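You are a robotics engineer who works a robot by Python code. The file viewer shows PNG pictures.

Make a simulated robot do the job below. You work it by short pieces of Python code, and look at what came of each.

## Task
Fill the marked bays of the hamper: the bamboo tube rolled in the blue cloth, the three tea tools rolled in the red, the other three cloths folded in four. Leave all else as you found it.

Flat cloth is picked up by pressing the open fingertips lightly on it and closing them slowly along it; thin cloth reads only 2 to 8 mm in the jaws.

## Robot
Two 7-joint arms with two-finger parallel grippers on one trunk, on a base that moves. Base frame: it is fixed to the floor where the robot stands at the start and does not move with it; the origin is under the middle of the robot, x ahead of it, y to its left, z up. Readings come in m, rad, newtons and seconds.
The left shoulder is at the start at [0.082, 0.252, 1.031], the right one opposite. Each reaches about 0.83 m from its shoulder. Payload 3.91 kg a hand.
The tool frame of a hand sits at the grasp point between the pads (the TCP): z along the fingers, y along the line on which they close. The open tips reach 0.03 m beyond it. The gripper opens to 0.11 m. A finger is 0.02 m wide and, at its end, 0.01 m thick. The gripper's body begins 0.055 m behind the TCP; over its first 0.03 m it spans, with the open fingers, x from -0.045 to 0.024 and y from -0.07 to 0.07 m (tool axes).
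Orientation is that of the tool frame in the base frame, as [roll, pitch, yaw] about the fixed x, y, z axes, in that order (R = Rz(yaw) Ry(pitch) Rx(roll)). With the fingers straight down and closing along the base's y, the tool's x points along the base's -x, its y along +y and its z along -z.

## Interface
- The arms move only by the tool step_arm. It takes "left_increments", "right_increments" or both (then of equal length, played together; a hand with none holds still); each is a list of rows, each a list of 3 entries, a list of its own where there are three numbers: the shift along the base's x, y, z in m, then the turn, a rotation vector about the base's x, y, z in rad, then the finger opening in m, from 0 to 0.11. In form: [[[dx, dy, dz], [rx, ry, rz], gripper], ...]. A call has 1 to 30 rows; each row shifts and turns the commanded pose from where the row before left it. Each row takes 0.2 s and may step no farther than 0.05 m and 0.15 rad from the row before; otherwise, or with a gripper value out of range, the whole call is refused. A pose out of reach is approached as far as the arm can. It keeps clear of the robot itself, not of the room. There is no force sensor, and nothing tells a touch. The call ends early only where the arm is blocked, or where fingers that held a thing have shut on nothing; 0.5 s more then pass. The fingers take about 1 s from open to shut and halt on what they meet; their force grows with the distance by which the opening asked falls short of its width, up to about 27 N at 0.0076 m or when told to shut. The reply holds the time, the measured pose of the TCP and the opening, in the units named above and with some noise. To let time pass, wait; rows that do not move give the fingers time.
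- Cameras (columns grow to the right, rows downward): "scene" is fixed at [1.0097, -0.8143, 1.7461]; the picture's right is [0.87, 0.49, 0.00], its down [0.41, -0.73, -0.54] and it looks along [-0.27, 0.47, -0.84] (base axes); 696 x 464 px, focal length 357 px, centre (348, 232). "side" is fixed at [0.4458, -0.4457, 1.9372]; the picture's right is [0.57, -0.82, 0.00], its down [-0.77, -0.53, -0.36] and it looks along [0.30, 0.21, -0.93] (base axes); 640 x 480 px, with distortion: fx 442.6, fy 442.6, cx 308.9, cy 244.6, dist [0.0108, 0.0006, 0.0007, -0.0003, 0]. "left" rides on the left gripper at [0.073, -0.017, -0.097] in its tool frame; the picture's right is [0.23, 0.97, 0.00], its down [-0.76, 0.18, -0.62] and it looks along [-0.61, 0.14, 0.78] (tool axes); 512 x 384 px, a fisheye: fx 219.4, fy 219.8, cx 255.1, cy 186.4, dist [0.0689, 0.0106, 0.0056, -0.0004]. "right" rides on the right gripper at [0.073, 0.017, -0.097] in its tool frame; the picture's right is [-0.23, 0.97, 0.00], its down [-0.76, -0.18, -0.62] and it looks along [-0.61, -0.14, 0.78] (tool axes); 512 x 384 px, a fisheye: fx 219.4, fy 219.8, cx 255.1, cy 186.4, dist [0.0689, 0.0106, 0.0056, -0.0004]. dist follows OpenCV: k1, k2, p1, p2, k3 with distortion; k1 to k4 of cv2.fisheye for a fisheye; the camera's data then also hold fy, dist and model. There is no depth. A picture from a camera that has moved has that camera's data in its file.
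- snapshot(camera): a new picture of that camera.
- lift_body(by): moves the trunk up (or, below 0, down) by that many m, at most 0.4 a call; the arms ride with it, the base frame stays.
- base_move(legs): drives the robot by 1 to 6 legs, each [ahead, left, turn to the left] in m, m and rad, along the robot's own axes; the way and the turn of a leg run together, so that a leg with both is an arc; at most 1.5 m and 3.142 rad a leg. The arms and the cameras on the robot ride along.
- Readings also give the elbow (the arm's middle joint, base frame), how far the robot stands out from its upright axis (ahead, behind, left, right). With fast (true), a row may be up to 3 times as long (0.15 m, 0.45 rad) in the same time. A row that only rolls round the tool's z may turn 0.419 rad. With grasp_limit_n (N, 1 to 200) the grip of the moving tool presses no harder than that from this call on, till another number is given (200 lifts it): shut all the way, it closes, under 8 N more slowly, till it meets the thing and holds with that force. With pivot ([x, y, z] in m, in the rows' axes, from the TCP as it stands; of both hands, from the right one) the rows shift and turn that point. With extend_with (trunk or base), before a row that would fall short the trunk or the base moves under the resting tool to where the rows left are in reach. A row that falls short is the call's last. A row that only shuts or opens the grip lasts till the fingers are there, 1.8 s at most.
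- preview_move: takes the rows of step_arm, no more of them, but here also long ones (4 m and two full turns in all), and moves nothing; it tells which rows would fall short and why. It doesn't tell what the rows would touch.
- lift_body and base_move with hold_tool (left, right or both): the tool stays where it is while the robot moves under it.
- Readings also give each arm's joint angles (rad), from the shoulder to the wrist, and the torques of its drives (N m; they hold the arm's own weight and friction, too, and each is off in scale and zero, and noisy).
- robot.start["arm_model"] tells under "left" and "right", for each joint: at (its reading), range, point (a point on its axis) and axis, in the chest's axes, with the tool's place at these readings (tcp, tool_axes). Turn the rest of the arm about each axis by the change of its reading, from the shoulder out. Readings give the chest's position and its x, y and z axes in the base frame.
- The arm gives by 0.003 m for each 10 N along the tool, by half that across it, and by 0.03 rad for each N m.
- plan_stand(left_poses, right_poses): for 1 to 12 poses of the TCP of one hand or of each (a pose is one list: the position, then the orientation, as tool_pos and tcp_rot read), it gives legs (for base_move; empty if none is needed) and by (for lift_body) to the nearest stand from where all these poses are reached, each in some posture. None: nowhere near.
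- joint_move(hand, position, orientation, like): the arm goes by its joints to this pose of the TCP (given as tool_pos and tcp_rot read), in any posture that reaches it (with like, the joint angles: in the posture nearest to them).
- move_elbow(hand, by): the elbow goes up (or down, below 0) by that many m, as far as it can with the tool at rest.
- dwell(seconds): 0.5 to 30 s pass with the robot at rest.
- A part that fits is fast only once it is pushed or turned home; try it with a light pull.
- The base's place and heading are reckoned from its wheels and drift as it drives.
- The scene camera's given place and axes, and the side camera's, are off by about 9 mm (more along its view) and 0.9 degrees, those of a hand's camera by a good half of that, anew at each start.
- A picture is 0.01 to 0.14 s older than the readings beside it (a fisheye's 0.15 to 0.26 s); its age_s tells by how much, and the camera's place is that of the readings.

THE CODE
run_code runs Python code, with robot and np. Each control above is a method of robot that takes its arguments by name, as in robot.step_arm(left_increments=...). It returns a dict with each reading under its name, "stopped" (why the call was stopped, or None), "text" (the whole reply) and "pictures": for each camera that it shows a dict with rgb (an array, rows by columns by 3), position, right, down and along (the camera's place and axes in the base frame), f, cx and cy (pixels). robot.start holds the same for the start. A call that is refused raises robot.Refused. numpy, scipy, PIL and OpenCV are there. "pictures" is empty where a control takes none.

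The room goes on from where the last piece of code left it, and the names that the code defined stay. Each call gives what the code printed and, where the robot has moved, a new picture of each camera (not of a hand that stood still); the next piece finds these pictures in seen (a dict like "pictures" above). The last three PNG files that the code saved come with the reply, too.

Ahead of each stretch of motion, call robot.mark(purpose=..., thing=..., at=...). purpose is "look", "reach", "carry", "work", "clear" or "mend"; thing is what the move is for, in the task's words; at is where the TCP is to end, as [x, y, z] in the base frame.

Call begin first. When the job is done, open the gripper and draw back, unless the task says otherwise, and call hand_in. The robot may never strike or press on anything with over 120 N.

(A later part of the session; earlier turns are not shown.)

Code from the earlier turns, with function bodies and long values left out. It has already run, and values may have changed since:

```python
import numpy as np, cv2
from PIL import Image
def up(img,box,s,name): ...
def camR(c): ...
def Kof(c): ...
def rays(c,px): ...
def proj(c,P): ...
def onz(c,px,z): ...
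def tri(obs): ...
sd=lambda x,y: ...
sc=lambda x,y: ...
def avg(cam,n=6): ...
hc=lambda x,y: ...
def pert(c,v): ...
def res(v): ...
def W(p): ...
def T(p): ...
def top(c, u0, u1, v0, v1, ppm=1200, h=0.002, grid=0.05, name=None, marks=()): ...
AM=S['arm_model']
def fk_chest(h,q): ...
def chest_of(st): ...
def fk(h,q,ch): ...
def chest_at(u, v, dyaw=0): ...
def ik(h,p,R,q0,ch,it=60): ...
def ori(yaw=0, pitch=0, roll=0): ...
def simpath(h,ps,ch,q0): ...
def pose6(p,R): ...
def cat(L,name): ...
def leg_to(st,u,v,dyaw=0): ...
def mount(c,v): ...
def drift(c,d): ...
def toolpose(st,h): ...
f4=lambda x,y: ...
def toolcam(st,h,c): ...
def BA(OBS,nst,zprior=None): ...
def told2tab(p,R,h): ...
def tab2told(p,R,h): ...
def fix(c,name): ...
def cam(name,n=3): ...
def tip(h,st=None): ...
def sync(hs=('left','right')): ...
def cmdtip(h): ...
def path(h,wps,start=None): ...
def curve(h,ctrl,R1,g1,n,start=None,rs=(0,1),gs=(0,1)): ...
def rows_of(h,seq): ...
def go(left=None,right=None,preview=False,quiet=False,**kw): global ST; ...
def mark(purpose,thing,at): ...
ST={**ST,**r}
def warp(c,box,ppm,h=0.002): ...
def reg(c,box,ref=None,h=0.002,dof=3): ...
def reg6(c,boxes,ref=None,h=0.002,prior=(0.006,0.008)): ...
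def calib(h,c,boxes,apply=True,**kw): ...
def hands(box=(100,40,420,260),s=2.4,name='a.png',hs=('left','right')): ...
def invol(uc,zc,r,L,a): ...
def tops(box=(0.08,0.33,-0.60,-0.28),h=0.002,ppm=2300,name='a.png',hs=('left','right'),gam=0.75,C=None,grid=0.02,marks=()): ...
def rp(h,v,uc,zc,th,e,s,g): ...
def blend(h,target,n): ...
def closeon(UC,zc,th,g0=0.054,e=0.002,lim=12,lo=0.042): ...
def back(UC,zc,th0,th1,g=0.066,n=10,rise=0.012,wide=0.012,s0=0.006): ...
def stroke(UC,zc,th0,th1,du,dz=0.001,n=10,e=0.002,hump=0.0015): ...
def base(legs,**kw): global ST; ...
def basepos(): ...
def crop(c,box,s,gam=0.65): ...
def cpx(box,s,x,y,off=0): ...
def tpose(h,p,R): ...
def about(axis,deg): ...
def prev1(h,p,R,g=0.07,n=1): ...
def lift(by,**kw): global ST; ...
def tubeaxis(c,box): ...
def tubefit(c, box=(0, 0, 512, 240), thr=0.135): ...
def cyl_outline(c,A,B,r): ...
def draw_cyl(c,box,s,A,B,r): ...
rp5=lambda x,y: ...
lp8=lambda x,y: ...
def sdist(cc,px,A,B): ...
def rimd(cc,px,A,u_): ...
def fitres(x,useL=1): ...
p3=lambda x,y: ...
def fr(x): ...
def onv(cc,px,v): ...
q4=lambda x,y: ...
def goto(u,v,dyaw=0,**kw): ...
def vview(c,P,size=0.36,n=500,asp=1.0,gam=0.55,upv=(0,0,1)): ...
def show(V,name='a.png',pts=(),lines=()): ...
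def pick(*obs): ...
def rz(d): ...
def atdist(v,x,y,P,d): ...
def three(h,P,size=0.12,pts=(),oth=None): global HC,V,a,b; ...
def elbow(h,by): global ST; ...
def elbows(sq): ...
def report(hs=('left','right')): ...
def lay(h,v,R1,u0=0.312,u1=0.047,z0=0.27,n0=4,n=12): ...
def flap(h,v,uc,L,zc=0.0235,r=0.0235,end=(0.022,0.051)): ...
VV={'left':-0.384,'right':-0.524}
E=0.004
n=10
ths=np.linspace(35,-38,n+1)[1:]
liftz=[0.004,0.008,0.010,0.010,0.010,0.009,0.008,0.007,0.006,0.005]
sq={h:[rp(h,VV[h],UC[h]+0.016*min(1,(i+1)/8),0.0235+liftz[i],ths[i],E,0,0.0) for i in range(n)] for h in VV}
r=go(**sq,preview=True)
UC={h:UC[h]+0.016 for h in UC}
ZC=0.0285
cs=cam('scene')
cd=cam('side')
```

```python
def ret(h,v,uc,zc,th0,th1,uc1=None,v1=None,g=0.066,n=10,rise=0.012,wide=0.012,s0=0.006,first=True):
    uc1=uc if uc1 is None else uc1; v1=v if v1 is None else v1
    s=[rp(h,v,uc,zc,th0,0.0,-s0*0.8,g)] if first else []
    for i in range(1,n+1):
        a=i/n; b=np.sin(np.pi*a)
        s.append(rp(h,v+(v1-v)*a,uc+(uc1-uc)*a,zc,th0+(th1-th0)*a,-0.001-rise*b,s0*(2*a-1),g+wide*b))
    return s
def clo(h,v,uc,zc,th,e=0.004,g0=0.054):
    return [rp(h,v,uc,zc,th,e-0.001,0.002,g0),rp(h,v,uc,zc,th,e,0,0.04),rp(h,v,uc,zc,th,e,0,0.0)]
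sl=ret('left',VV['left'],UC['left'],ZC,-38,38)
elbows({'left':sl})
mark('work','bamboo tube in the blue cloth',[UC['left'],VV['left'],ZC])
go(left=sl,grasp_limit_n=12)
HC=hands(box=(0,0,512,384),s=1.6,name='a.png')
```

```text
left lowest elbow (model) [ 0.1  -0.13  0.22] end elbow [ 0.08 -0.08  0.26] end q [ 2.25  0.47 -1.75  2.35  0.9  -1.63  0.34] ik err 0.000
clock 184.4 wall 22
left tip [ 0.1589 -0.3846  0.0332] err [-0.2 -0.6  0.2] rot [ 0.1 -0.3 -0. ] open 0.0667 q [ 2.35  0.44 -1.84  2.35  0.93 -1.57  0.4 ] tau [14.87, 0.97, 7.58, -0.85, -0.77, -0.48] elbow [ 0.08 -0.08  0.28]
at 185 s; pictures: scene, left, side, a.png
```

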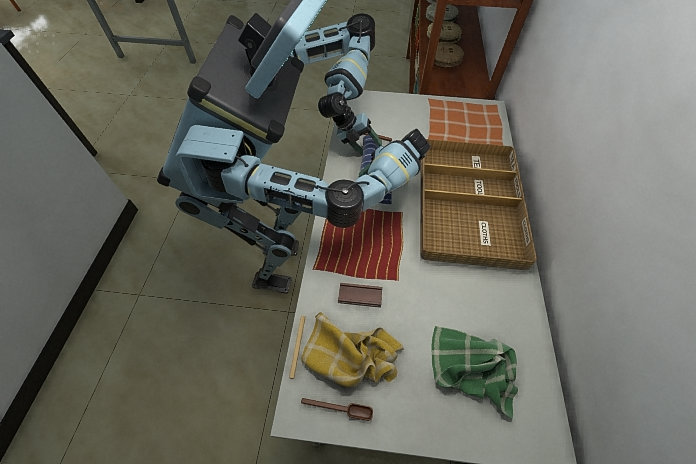

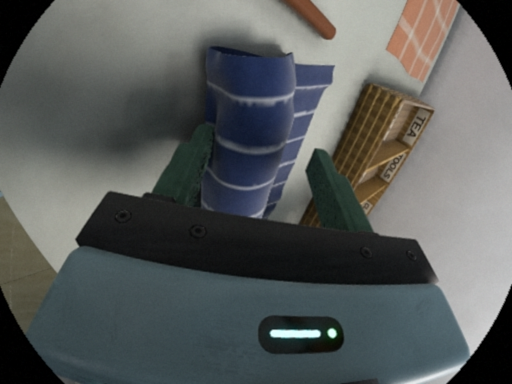

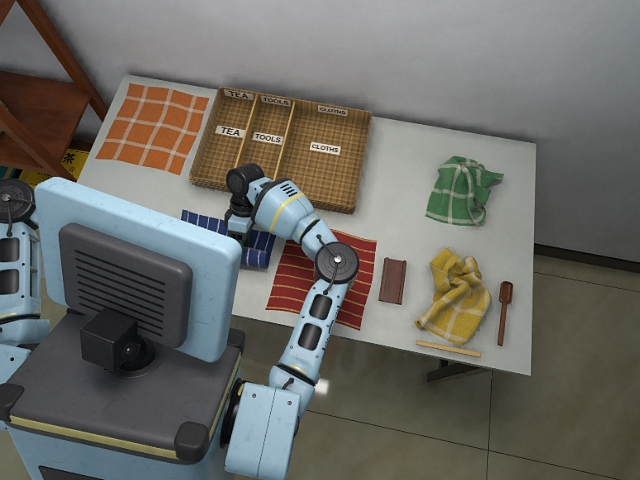

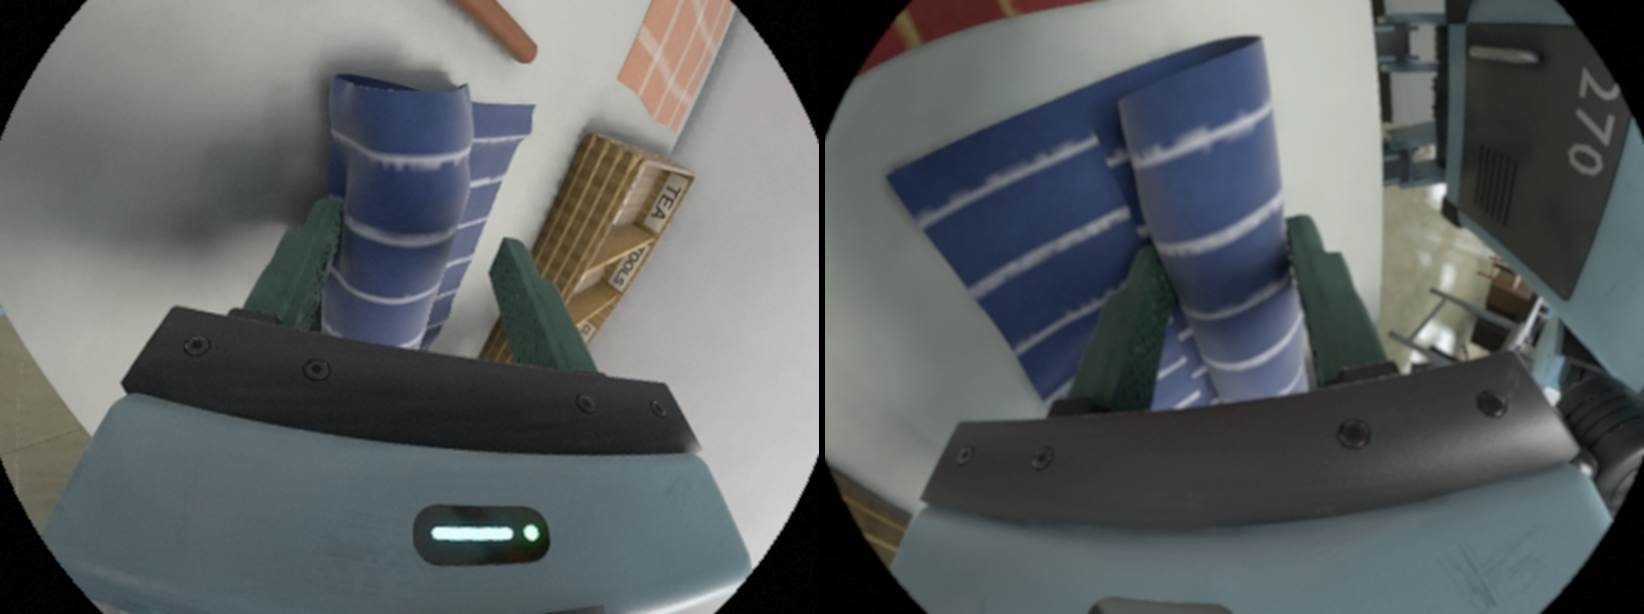

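```python
def ring(uc,v,zc,r=0.0235): return [[uc+r*np.cos(a),v,zc+r*np.sin(a)] for a in np.linspace(0,2*np.pi,40)]
V=[vview(HC['left'],[0.155,-0.39,0.028],0.16,700,1.0,upv=(0,1,0)),vview(HC['right'],[0.15,-0.52,0.028],0.16,700,1.0,upv=(0,-1,0))]
show(V,lines=[ring(0.155,v,ZC) for v in(-0.357,-0.384,-0.42)]+[ring(0.1505,v,ZC) for v in(-0.49,-0.524,-0.551)])
report()
```

```text
left tip [ 0.1589 -0.3846  0.0332] err [-0.2 -0.6  0.2] rot [ 0.1 -0.3 -0. ] open 0.0667 q [ 2.35  0.44 -1.84  2.35  0.93 -1.57  0.4 ] tau [14.87, 0.97, 7.58, -0.85, -0.77, -0.48] elbow [ 0.08 -0.08  0.28]
right tip [ 0.1488 -0.5238  0.0246] err [ 0.8  0.2 -0.7] rot [ 0.1 -0.1 -0.1] open 0.0462 q [ 2.08  0.28 -1.55  1.33  2.09 -1.86 -0.44] tau [18.97, -0.28, 8.36, 1.21, 0.96, -0.41] elbow [ 0.11 -0.77  0.21]
at 185 s; pictures: a.png
```

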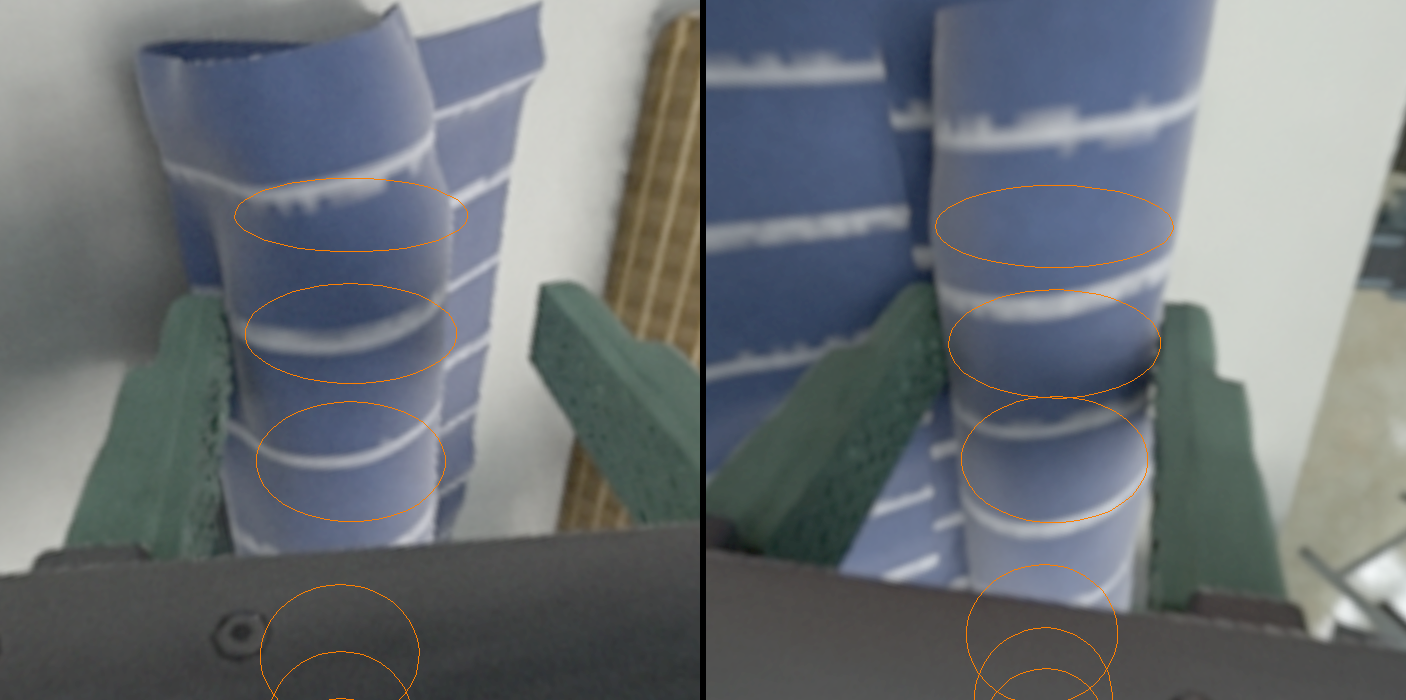

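```python
def strk(h,v,uc,zc,th0,th1,du,dz=0.0,n=10,e=0.004,dv=0.0):
    return [rp(h,v+dv*i/n,uc+du*i/n,zc+dz*i/n,th0+(th1-th0)*i/n,e,0,0.0) for i in range(1,n+1)]
mark('work','bamboo tube in the blue cloth',[UC['left']+0.012,VV['left'],ZC])
go(left=clo('left',VV['left'],UC['left']-0.001,ZC-0.0005,38),grasp_limit_n=14)
assert 0.043<ST['left_opening']<0.056
sr=ret('right',VV['right'],UC['right'],ZC,-38,38,uc1=UC['right']+0.012)
sl=[rp('left',VV['left'],UC['left']-0.001,ZC-0.0005,38,0.004,0,0.0)]+strk('left',VV['left'],UC['left']-0.001,ZC-0.0005,38,-38,0.013,dz=0.0005)
go(right=sr[:1],grasp_limit_n=14)
go(left=sl[1:],right=sr[1:],grasp_limit_n=14)
UC={'left':UC['left']+0.012,'right':UC['right']+0.012}
HC=hands(box=(0,0,512,384),s=1.6,name='b.png')
def chk(name='a.png'):
    global V
    V=[vview(HC['left'],[UC['left'],VV['left'],0.028],0.2,700,1.0,upv=(0,1,0)),vview(HC['right'],[UC['right'],VV['right'],0.028],0.2,700,1.0,upv=(0,-1,0))]
    show(V,name,lines=[ring(UC['left'],v,ZC) for v in(-0.357,-0.384,-0.42)]+[ring(UC['right'],v,ZC) for v in(-0.49,-0.524,-0.551)])
chk()
```

```text
clock 185.9 wall 9
left tip [ 0.1557 -0.3842  0.0251] err [-0.7 -0.2  0.2] rot [ 0.1 -0.  -0.1] open 0.0473 q [ 2.33  0.44 -1.85  2.36  0.91 -1.57  0.41] tau [14.66, 1.91, 8.27, -0.56, -0.8, -0.47] elbow [ 0.08 -0.08  0.28]
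clock 186.7 wall 4
right tip [ 0.1475 -0.5235  0.0305] err [ 0.8  0.5 -1. ] rot [ 0.2  0.  -0. ] open 0.0662 q [ 2.12  0.29 -1.59  1.34  2.12 -1.84 -0.44] tau [18.52, -0.12, 8.01, 0.28, 0.59, -0.43] elbow [ 0.11 -0.77  0.22]
clock 189.5 wall 18
left tip [ 0.1651 -0.3851  0.0262] err [ 0.5 -1.1  0.8] rot [-0.  -0.2 -0.2] open 0.0473 q [ 2.15  0.28 -1.65  1.27  2.14 -1.85 -0.53] tau [21.46, 1.29, 8.78, 0.03, 0.58, -0.44] elbow [ 0.1  -0.14  0.23]
right tip [ 0.168  -0.5232  0.0323] err [ 1.4  0.8 -0.7] rot [-0.  -0.2 -0.1] open 0.0658 q [ 2.33  0.41 -1.83  2.3   0.93 -1.57  0.39] tau [13.83, -0.27, 6.92, -0.17, -0.58, -0.26] elbow [ 0.09 -0.81  0.28]
at 190 s; pictures: scene, right, left, side, b.png, a.png
```

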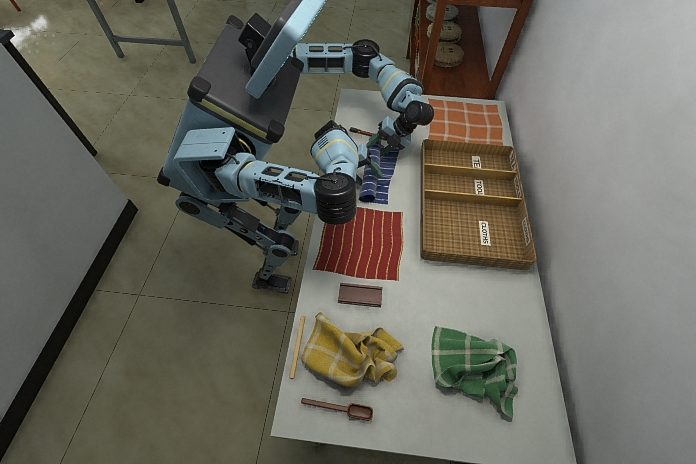

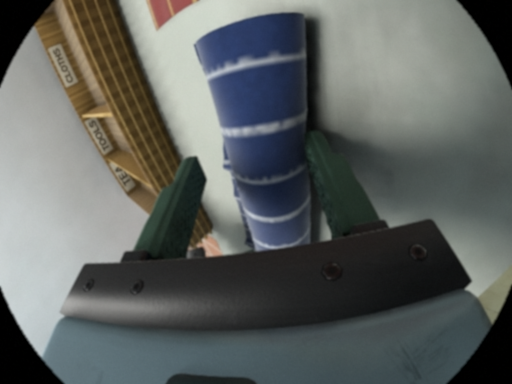

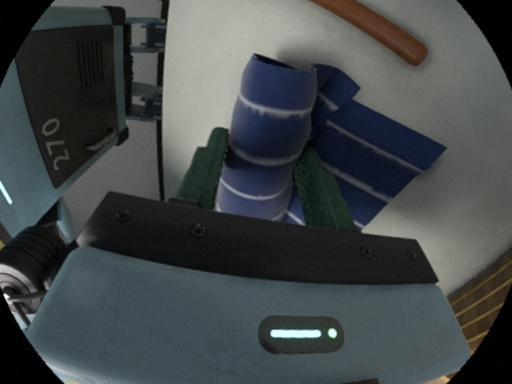

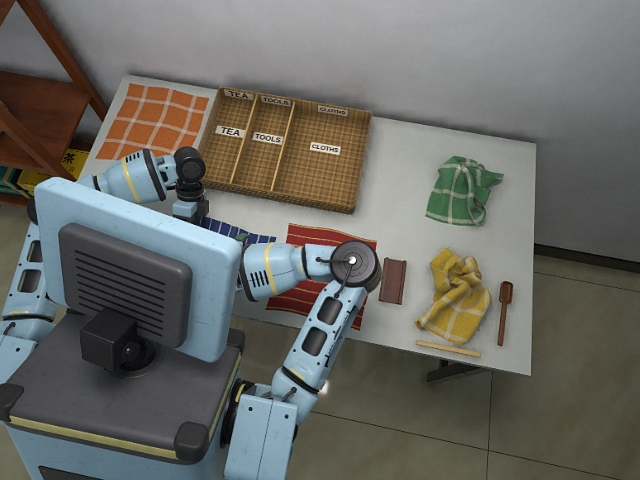

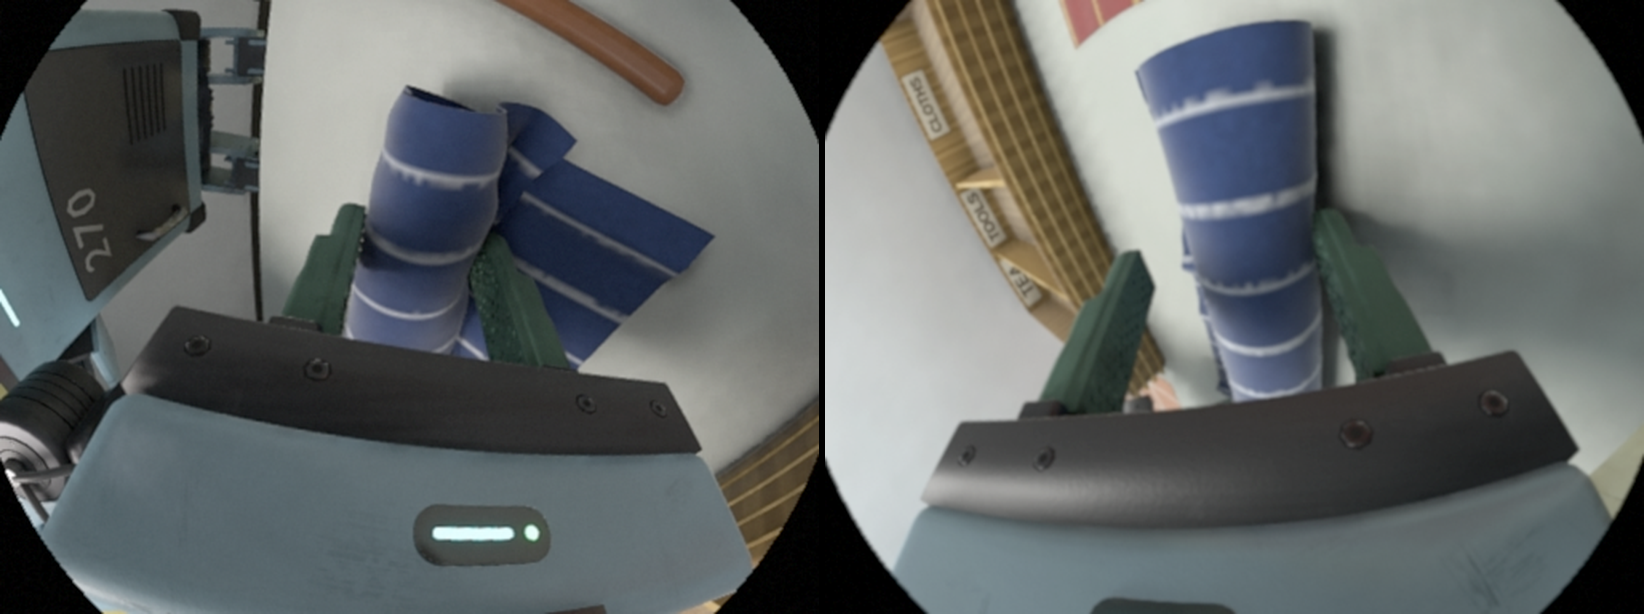

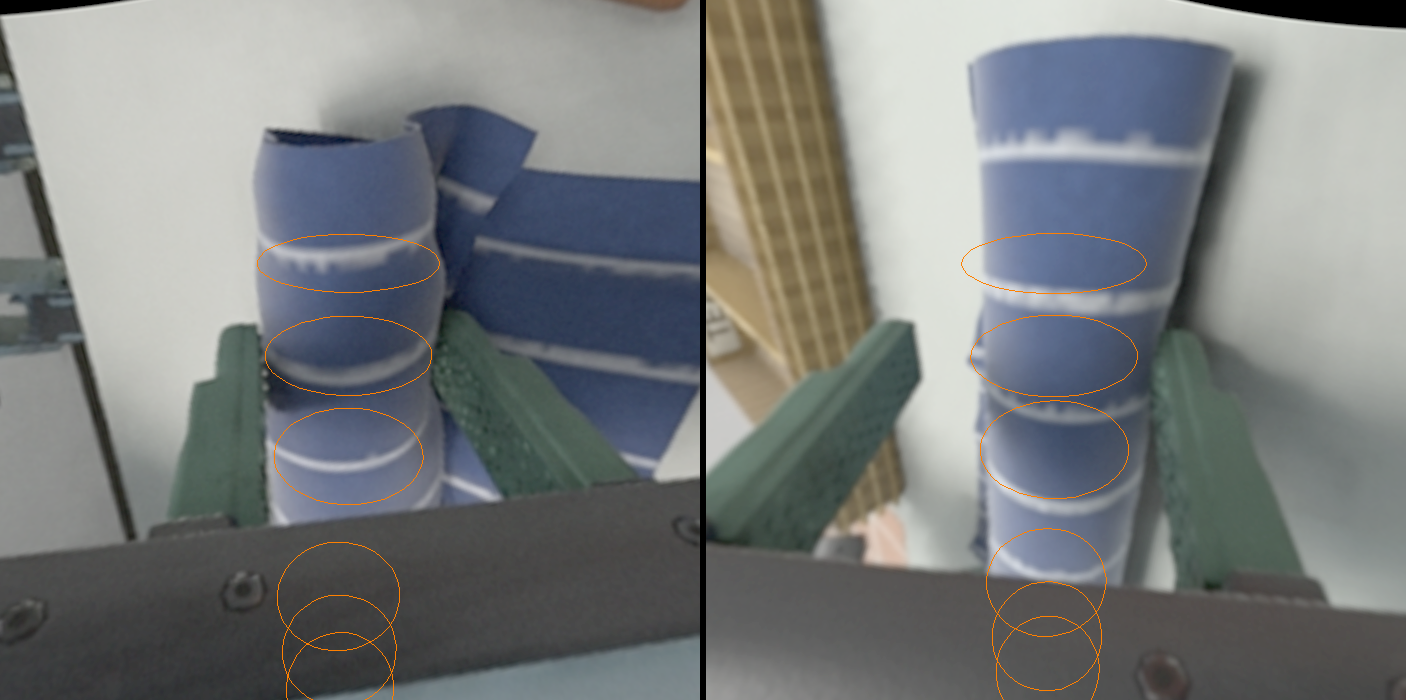

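```python
mark('work','bamboo tube in the blue cloth',[UC['right']+0.012,VV['right'],ZC])
go(right=clo('right',VV['right'],UC['right']-0.002,ZC-0.0005,38),grasp_limit_n=14)
assert 0.043<ST['right_opening']<0.057
sl=ret('left',VV['left'],UC['left'],ZC,-38,38,uc1=UC['left']+0.012)
sr=strk('right',VV['right'],UC['right']-0.002,ZC-0.0005,38,-38,0.014,dz=0.0005)
go(left=sl[:1],grasp_limit_n=14)
go(left=sl[1:],right=sr,grasp_limit_n=14)
UC={'left':UC['left']+0.012,'right':UC['right']+0.012}
HC=hands(box=(0,0,512,384),s=1.6,name='b.png')
chk()
```

```text
clock 190.9 wall 8
right tip [ 0.1639 -0.5234  0.0241] err [ 1.   0.6 -0.7] rot [-0.  -0.2 -0. ] open 0.0464 q [ 2.31  0.4  -1.84  2.31  0.9  -1.57  0.4 ] tau [14.28, -0.21, 7.02, 0.58, -0.61, 0.05] elbow [ 0.09 -0.81  0.27]
clock 191.7 wall 6
left tip [ 0.1636 -0.3843  0.0322] err [ 0.4 -0.3  0.7] rot [ 0.1 -0.3 -0.1] open 0.0662 q [ 2.16  0.28 -1.64  1.28  2.15 -1.85 -0.52] tau [20.66, 0.99, 8.48, -0.23, 0.39, -0.45] elbow [ 0.1  -0.13  0.23]
clock 194.2 wall 22
left tip [ 0.1824 -0.3844  0.0335] err [-0.7 -0.4  0.5] rot [-0.1  0.1 -0.2] open 0.0662 q [ 2.37  0.46 -1.86  2.28  0.94 -1.49  0.34] tau [15.48, 1.87, 8.2, -0.93, -0.74, -0.31] elbow [ 0.08 -0.08  0.29]
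right tip [ 0.1724 -0.5234  0.0251] err [ 0.3  0.6 -0.3] rot [ 0.2  0.  -0.1] open 0.0462 q [ 2.12  0.23 -1.61  1.19  2.1  -1.88 -0.54] tau [20.62, -0.17, 7.88, 0.93, 0.81, -0.52] elbow [ 0.11 -0.75  0.22]
at 194 s; pictures: scene, right, left, side, b.png, a.png
```

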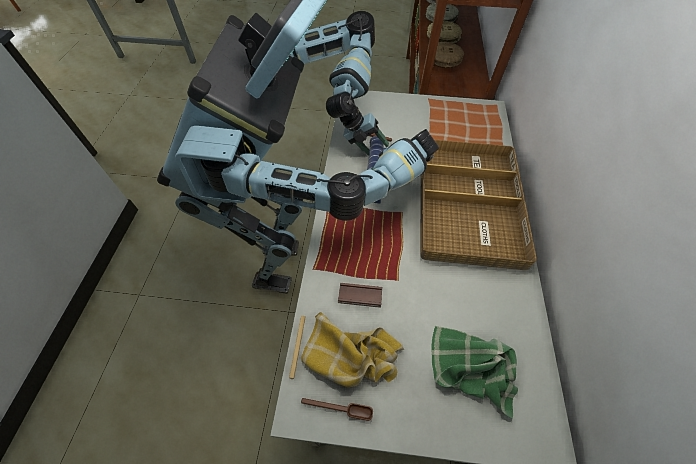

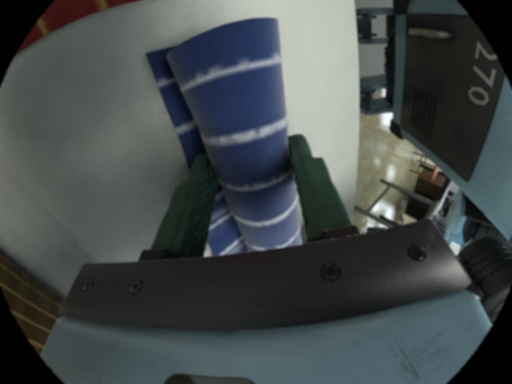

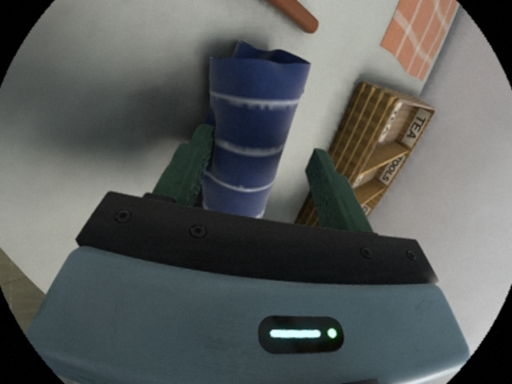

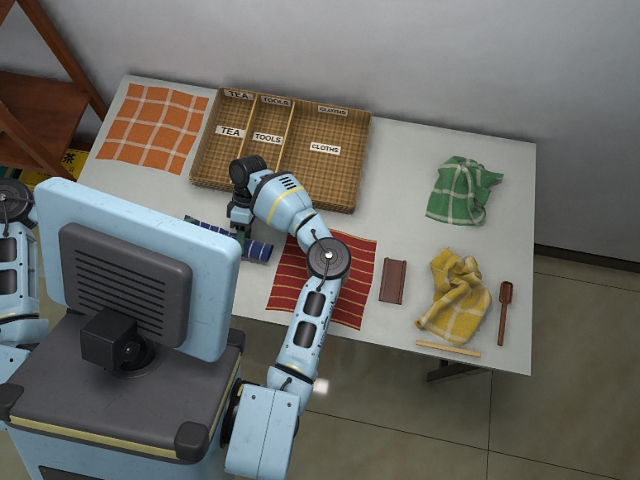

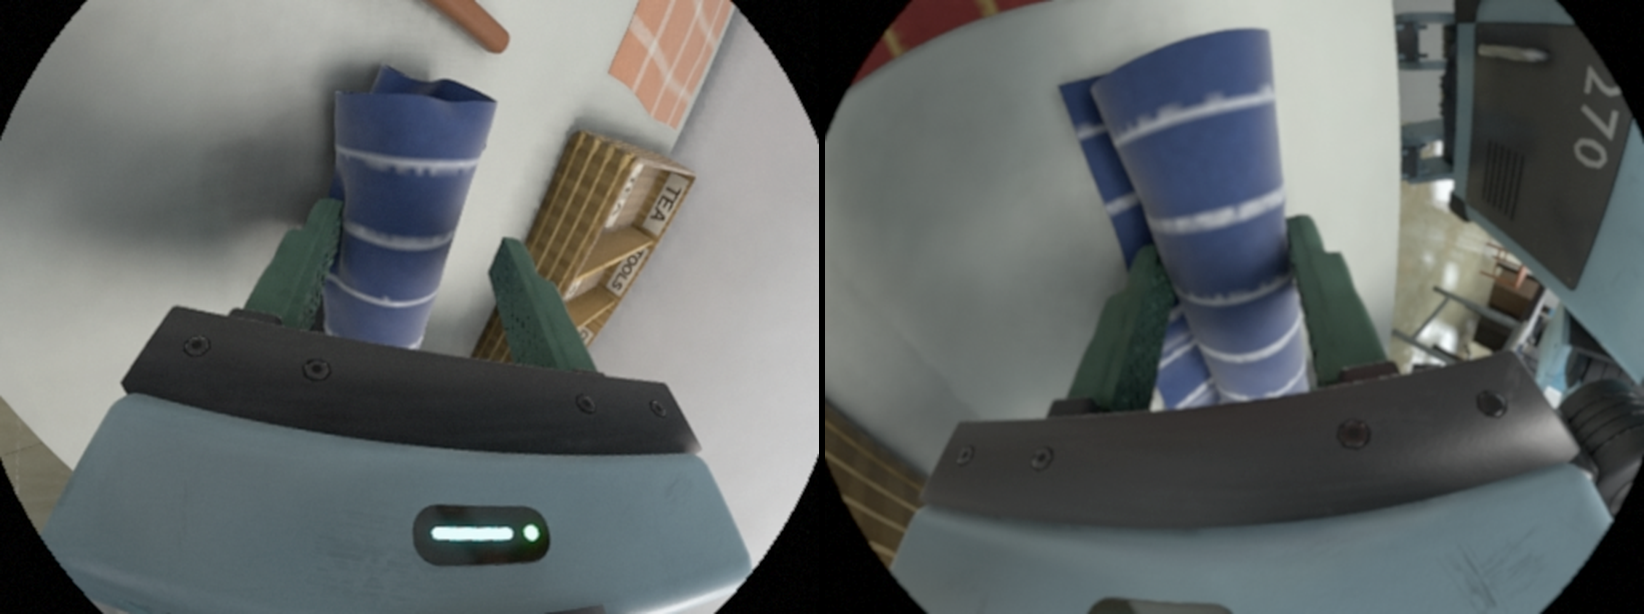

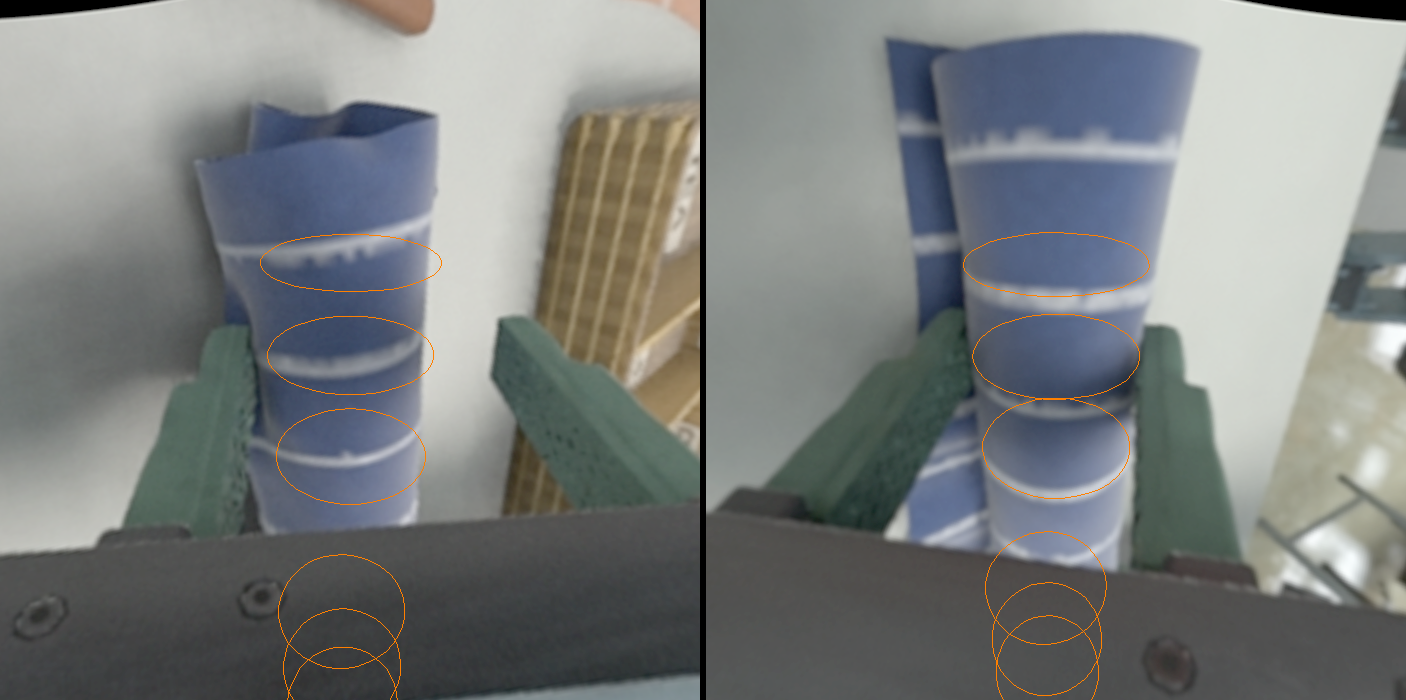

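```python
cd=cam('side',4); cs=cam('scene',4)
C=dict(HC); C['side']=cd; C['scene']=cs
tops(box=(0.10,0.28,-0.62,-0.28),hs=('right','side'),C=C,name='a.png',ppm=2200)
tops(box=(0.10,0.28,-0.62,-0.28),hs=('left','scene'),C=C,name='b.png',ppm=2200)
```

```text
at 194 s; pictures: a.png, b.png
```

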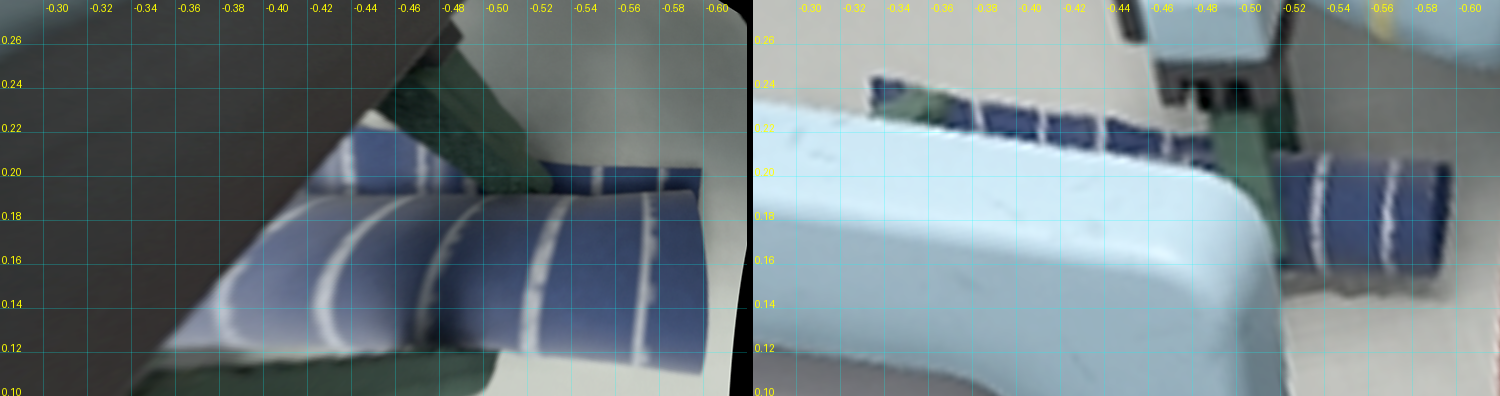

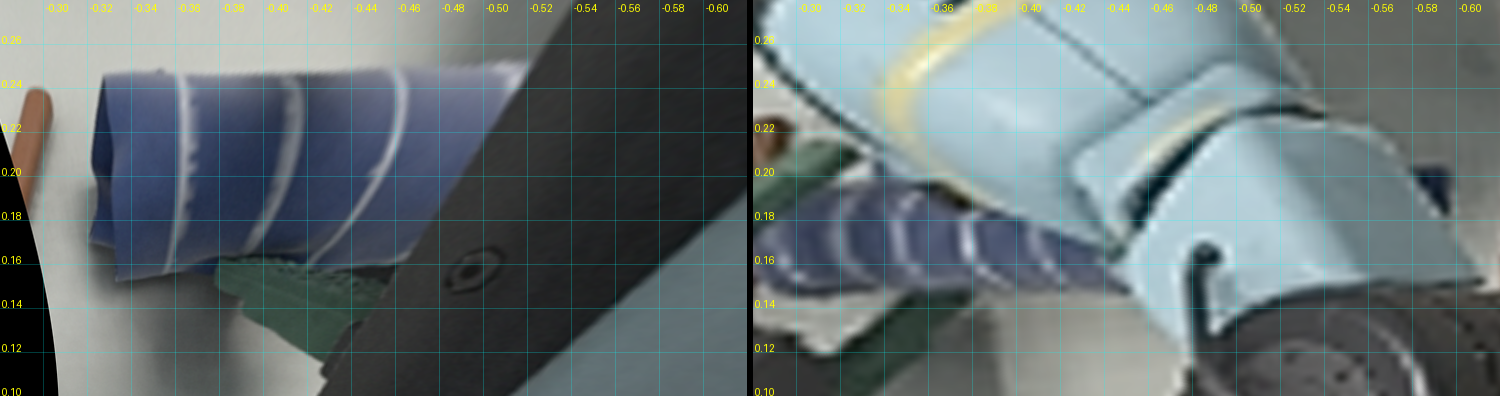

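```python
mark('work','bamboo tube in the blue cloth',[UC['left']+0.012,VV['left'],ZC])
go(left=clo('left',VV['left'],UC['left']-0.002,ZC-0.0005,38),grasp_limit_n=14)
assert 0.043<ST['left_opening']<0.057
sr=ret('right',VV['right'],UC['right'],ZC,-38,40,uc1=UC['right']+0.013,v1=-0.484)
sl=strk('left',VV['left'],UC['left']-0.002,ZC-0.0005,38,-40,0.014,dz=0.001)
go(right=sr[:1],grasp_limit_n=14)
go(left=sl,right=sr[1:],grasp_limit_n=14)
UC={'left':UC['left']+0.012,'right':UC['right']+0.013}; VV['right']=-0.484
HC=hands(box=(0,0,512,384),s=1.6,name='b.png')
chk()
```

```text
clock 195.3 wall 9
left tip [ 0.1788 -0.3844  0.0253] err [-0.7 -0.4  0.4] rot [-0.1 -0.  -0.1] open 0.0473 q [ 2.35  0.45 -1.87  2.29  0.91 -1.5   0.36] tau [16.05, 1.86, 8.24, -1.0, -0.66, -0.33] elbow [ 0.08 -0.08  0.28]
clock 196.2 wall 6
right tip [ 0.1714 -0.5232  0.0307] err [ 0.7  0.8 -0.8] rot [ 0.2 -0.2 -0.1] open 0.0662 q [ 2.12  0.24 -1.6   1.2   2.11 -1.88 -0.52] tau [19.15, -0.71, 7.6, 0.02, 0.55, -0.41] elbow [ 0.11 -0.75  0.22]
clock 198.7 wall 24
left tip [ 0.1887 -0.3845  0.027 ] err [ 0.2 -0.5  1. ] rot [-0.1 -0.5  0.1] open 0.0473 q [ 2.15  0.21 -1.66  1.09  2.15 -1.91 -0.63] tau [22.25, 1.25, 8.25, 0.04, 0.51, -0.68] elbow [ 0.11 -0.16  0.22]
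right tip [ 0.1918 -0.4833  0.0322] err [ 0.4  0.7 -0.9] rot [-0.1  0.2 -0. ] open 0.0664 q [ 2.38  0.27 -1.87  2.15  0.95 -1.5   0.41] tau [14.76, 0.74, 7.86, -1.05, -0.54, -0.35] elbow [ 0.1  -0.76  0.29]
at 199 s; pictures: scene, right, left, side, b.png, a.png
```

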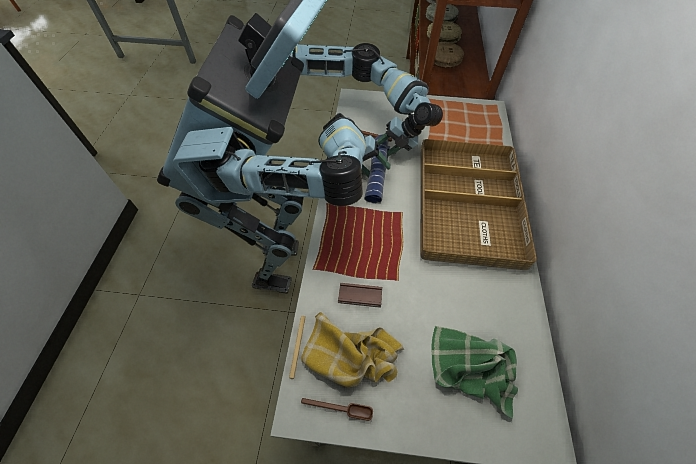

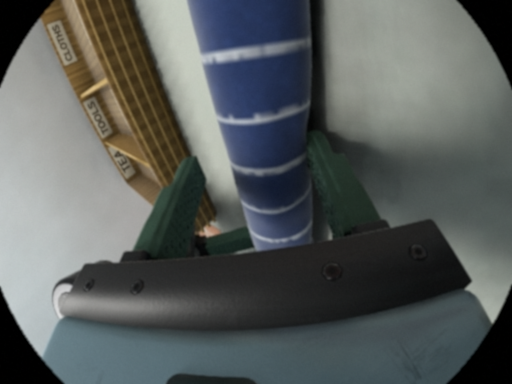

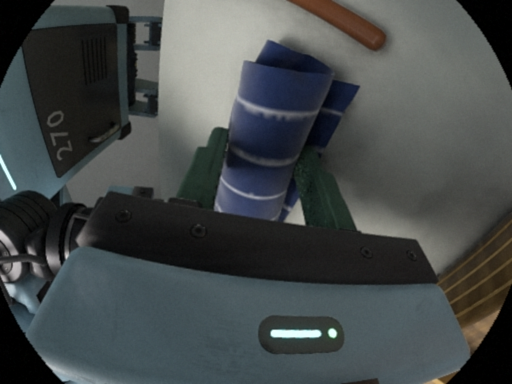

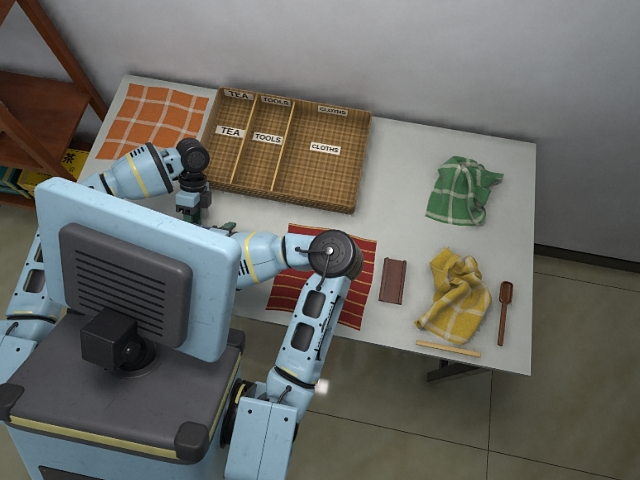

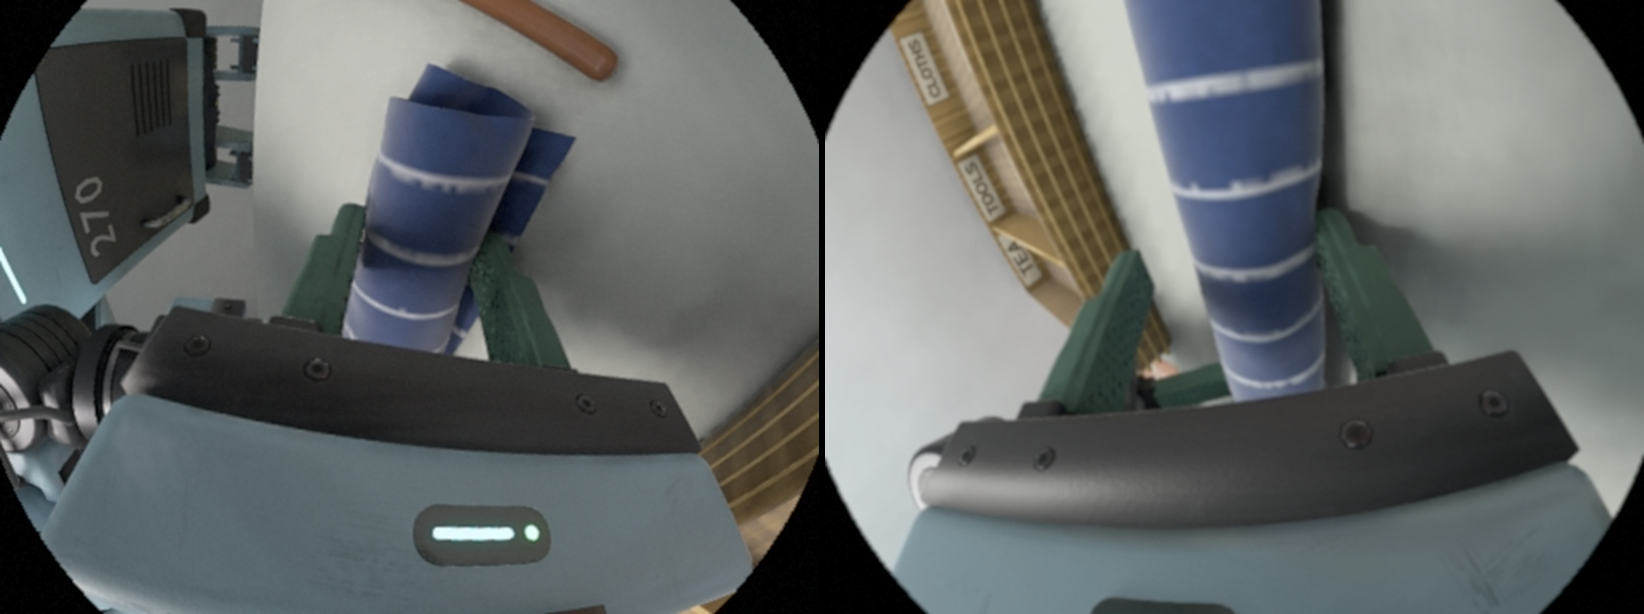

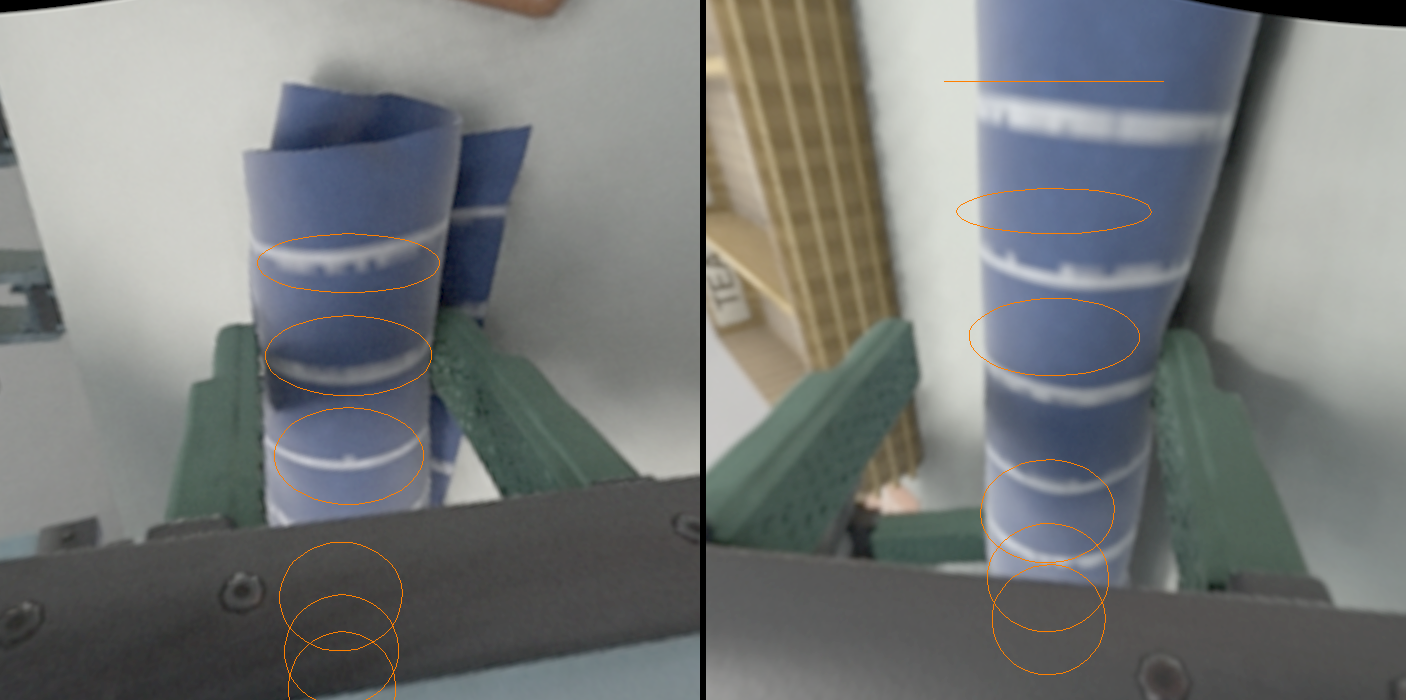

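```python
print(basepos())
```

```text
[-3.04949572e-01 -4.59998403e-01 -3.27563782e-04]
at 199 s; pictures: none, as the robot has not moved
```

```python
def reach(h,p,R,bu,bv,q0=None,dyaw=0):
    pw,Rw=tab2told(np.array(p,float)-0.03*R[:,2],R,h)
    q,e,pp=ik(h,pw,Rw,np.array(ST[h+'_joint angles']) if q0 is None else q0,chest_at(bu,bv,dyaw),150)
    return q,e,T(pp[3])
print(AM['right']['range'])
for bu,bv in[(-0.305,-0.46),(-0.25,-0.46),(-0.22,-0.46),(-0.19,-0.46),(-0.22,-0.35),(-0.25,-0.3)]:
  for z in (0.03,0.12):
    q,e,el=reach('right',[0.472,-0.39,z],ori(0),bu,bv)
    print(bu,bv,z,q.round(2),'%.3f'%e,el.round(2))
print(prev1('right',[0.472,-0.39,0.12],ori(0),0.066))
```

```text
[[-1.15192, 2.96706], [-0.40143, 2.56563], [-2.56563, 2.56563], [0.03491, 2.51327], [-2.86234, 2.86234], [-2.00713, 2.00713], [-3.00197, 3.00197]]
-0.305 -0.46 0.03 [ 2.15 -0.39 -1.02  0.14  0.98 -1.46  0.51] 0.109 [ 0.09 -0.59  0.23]
-0.305 -0.46 0.12 [ 2.29 -0.38 -1.02  0.14  1.05 -1.56  0.51] 0.115 [ 0.09 -0.59  0.27]
-0.25 -0.46 0.03 [ 2.17 -0.39 -1.3   0.14  1.29 -1.51  0.55] 0.068 [ 0.14 -0.58  0.23]
-0.25 -0.46 0.12 [ 2.31 -0.39 -1.2   0.13  1.26 -1.63  0.54] 0.075 [ 0.14 -0.58  0.28]
-0.22 -0.46 0.03 [ 2.19 -0.39 -1.48  0.14  1.48 -1.54  0.57] 0.046 [ 0.17 -0.58  0.24]
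-0.22 -0.46 0.12 [ 2.33 -0.39 -1.4   0.13  1.48 -1.66  0.57] 0.053 [ 0.17 -0.58  0.28]
-0.19 -0.46 0.03 [ 2.19 -0.39 -1.57  0.13  1.59 -1.57  0.58] 0.022 [ 0.19 -0.57  0.24]
-0.19 -0.46 0.12 [ 2.35 -0.39 -1.57  0.15  1.68 -1.68  0.6 ] 0.029 [ 0.19 -0.57  0.29]
-0.22 -0.35 0.03 [ 2.19 -0.26 -1.55  0.19  1.56 -1.59  0.44] 0.004 [ 0.18 -0.49  0.24]
-0.22 -0.35 0.12 [ 2.34 -0.32 -1.56  0.04  1.62 -1.72  0.37] 0.011 [ 0.17 -0.49  0.29]
-0.25 -0.3 0.03 [ 2.19 -0.21 -1.58  0.12  1.59 -1.58  0.32] 0.017 [ 0.16 -0.49  0.24]
-0.25 -0.3 0.12 [ 2.33 -0.19 -1.59  0.15  1.64 -1.7   0.34] 0.025 [ 0.16 -0.49  0.29]
right hand would fall short: row 1 (row 1: the arm would meet the other arm; short by 0.212 m and 1.082 rad; no clear posture reaches the last pose from here; it does with the base 0.141 m ahead and 0.141 to the left; with extend_with the robot looks for a place from which the rows are in reach)
at 199 s; pictures: scene, side
```

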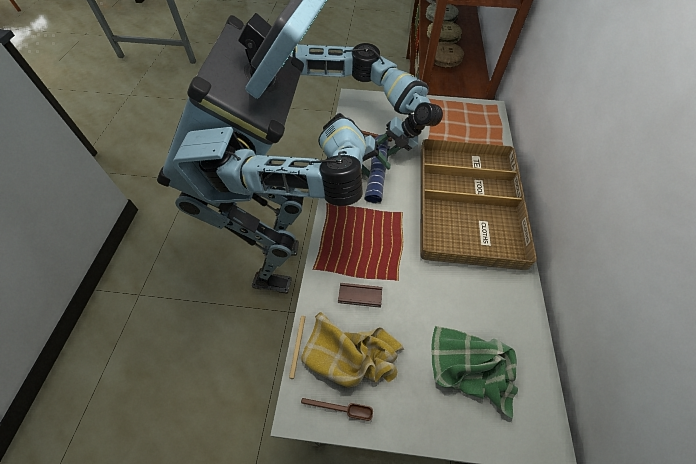

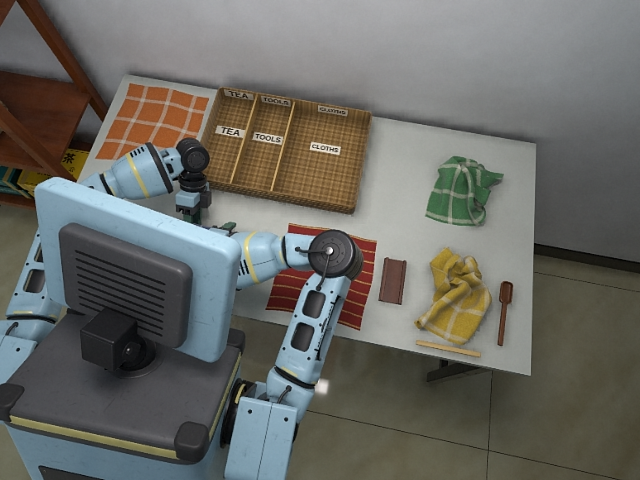

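```python
for bu,bv in[(-0.305,-0.46),(-0.27,-0.46),(-0.24,-0.46)]:
 for t in (20,28,34):
  for z in (0.03,0.12):
    q,e,el=reach('right',[0.485,-0.39,z],ori(0,t),bu,bv)
    print(bu,bv,t,z,q.round(2),'%.3f'%e,el.round(2))
```

```text
-0.305 -0.46 20 0.03 [ 2.14 -0.39 -1.27  0.14  1.05 -1.21  0.58] 0.064 [ 0.08 -0.58  0.22]
-0.305 -0.46 20 0.12 [ 2.27 -0.39 -1.13  0.14  0.99 -1.32  0.56] 0.069 [ 0.08 -0.58  0.26]
-0.305 -0.46 28 0.03 [ 2.13 -0.39 -1.49  0.15  1.18 -1.1   0.64] 0.042 [ 0.08 -0.58  0.22]
-0.305 -0.46 28 0.12 [ 2.27 -0.39 -1.38  0.15  1.16 -1.22  0.6 ] 0.046 [ 0.08 -0.58  0.26]
-0.305 -0.46 34 0.03 [ 2.12 -0.39 -1.56  0.15  1.17 -1.03  0.69] 0.027 [ 0.08 -0.57  0.22]
-0.305 -0.46 34 0.12 [ 2.27 -0.39 -1.54  0.15  1.25 -1.14  0.64] 0.030 [ 0.08 -0.57  0.26]
-0.27 -0.46 20 0.03 [ 2.16 -0.39 -1.51  0.15  1.31 -1.24  0.61] 0.036 [ 0.12 -0.57  0.23]
-0.27 -0.46 20 0.12 [ 2.3  -0.39 -1.44  0.15  1.32 -1.36  0.59] 0.042 [ 0.11 -0.58  0.27]
-0.27 -0.46 28 0.03 [ 2.14 -0.39 -1.55  0.11  1.26 -1.13  0.64] 0.019 [ 0.11 -0.56  0.23]
-0.27 -0.46 28 0.12 [ 2.3  -0.39 -1.56  0.11  1.36 -1.26  0.61] 0.019 [ 0.11 -0.56  0.27]
-0.27 -0.46 34 0.03 [ 2.11 -0.38 -1.5   0.34  1.05 -1.12  0.82] 0.000 [ 0.11 -0.56  0.22]
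-0.27 -0.46 34 0.12 [ 2.29 -0.39 -1.57  0.27  1.26 -1.21  0.73] 0.016 [ 0.11 -0.56  0.27]
-0.24 -0.46 20 0.03 [ 2.17 -0.39 -1.56  0.15  1.36 -1.27  0.63] 0.020 [ 0.14 -0.56  0.23]
-0.24 -0.46 20 0.12 [ 2.33 -0.39 -1.56  0.11  1.46 -1.39  0.59] 0.018 [ 0.14 -0.56  0.28]
-0.24 -0.46 28 0.03 [ 2.13 -0.29 -1.51  0.55  1.12 -1.26  0.89] 0.000 [ 0.15 -0.59  0.22]
-0.24 -0.46 28 0.12 [ 2.29 -0.33 -1.47  0.46  1.22 -1.36  0.8 ] 0.000 [ 0.14 -0.58  0.27]
-0.24 -0.46 34 0.03 [ 2.1  -0.2  -1.52  0.77  0.98 -1.25  1.05] 0.000 [ 0.16 -0.62  0.21]
-0.24 -0.46 34 0.12 [ 2.26 -0.21 -1.48  0.73  1.09 -1.34  0.98] 0.000 [ 0.16 -0.61  0.26]
at 199 s; pictures: none, as the robot has not moved
```

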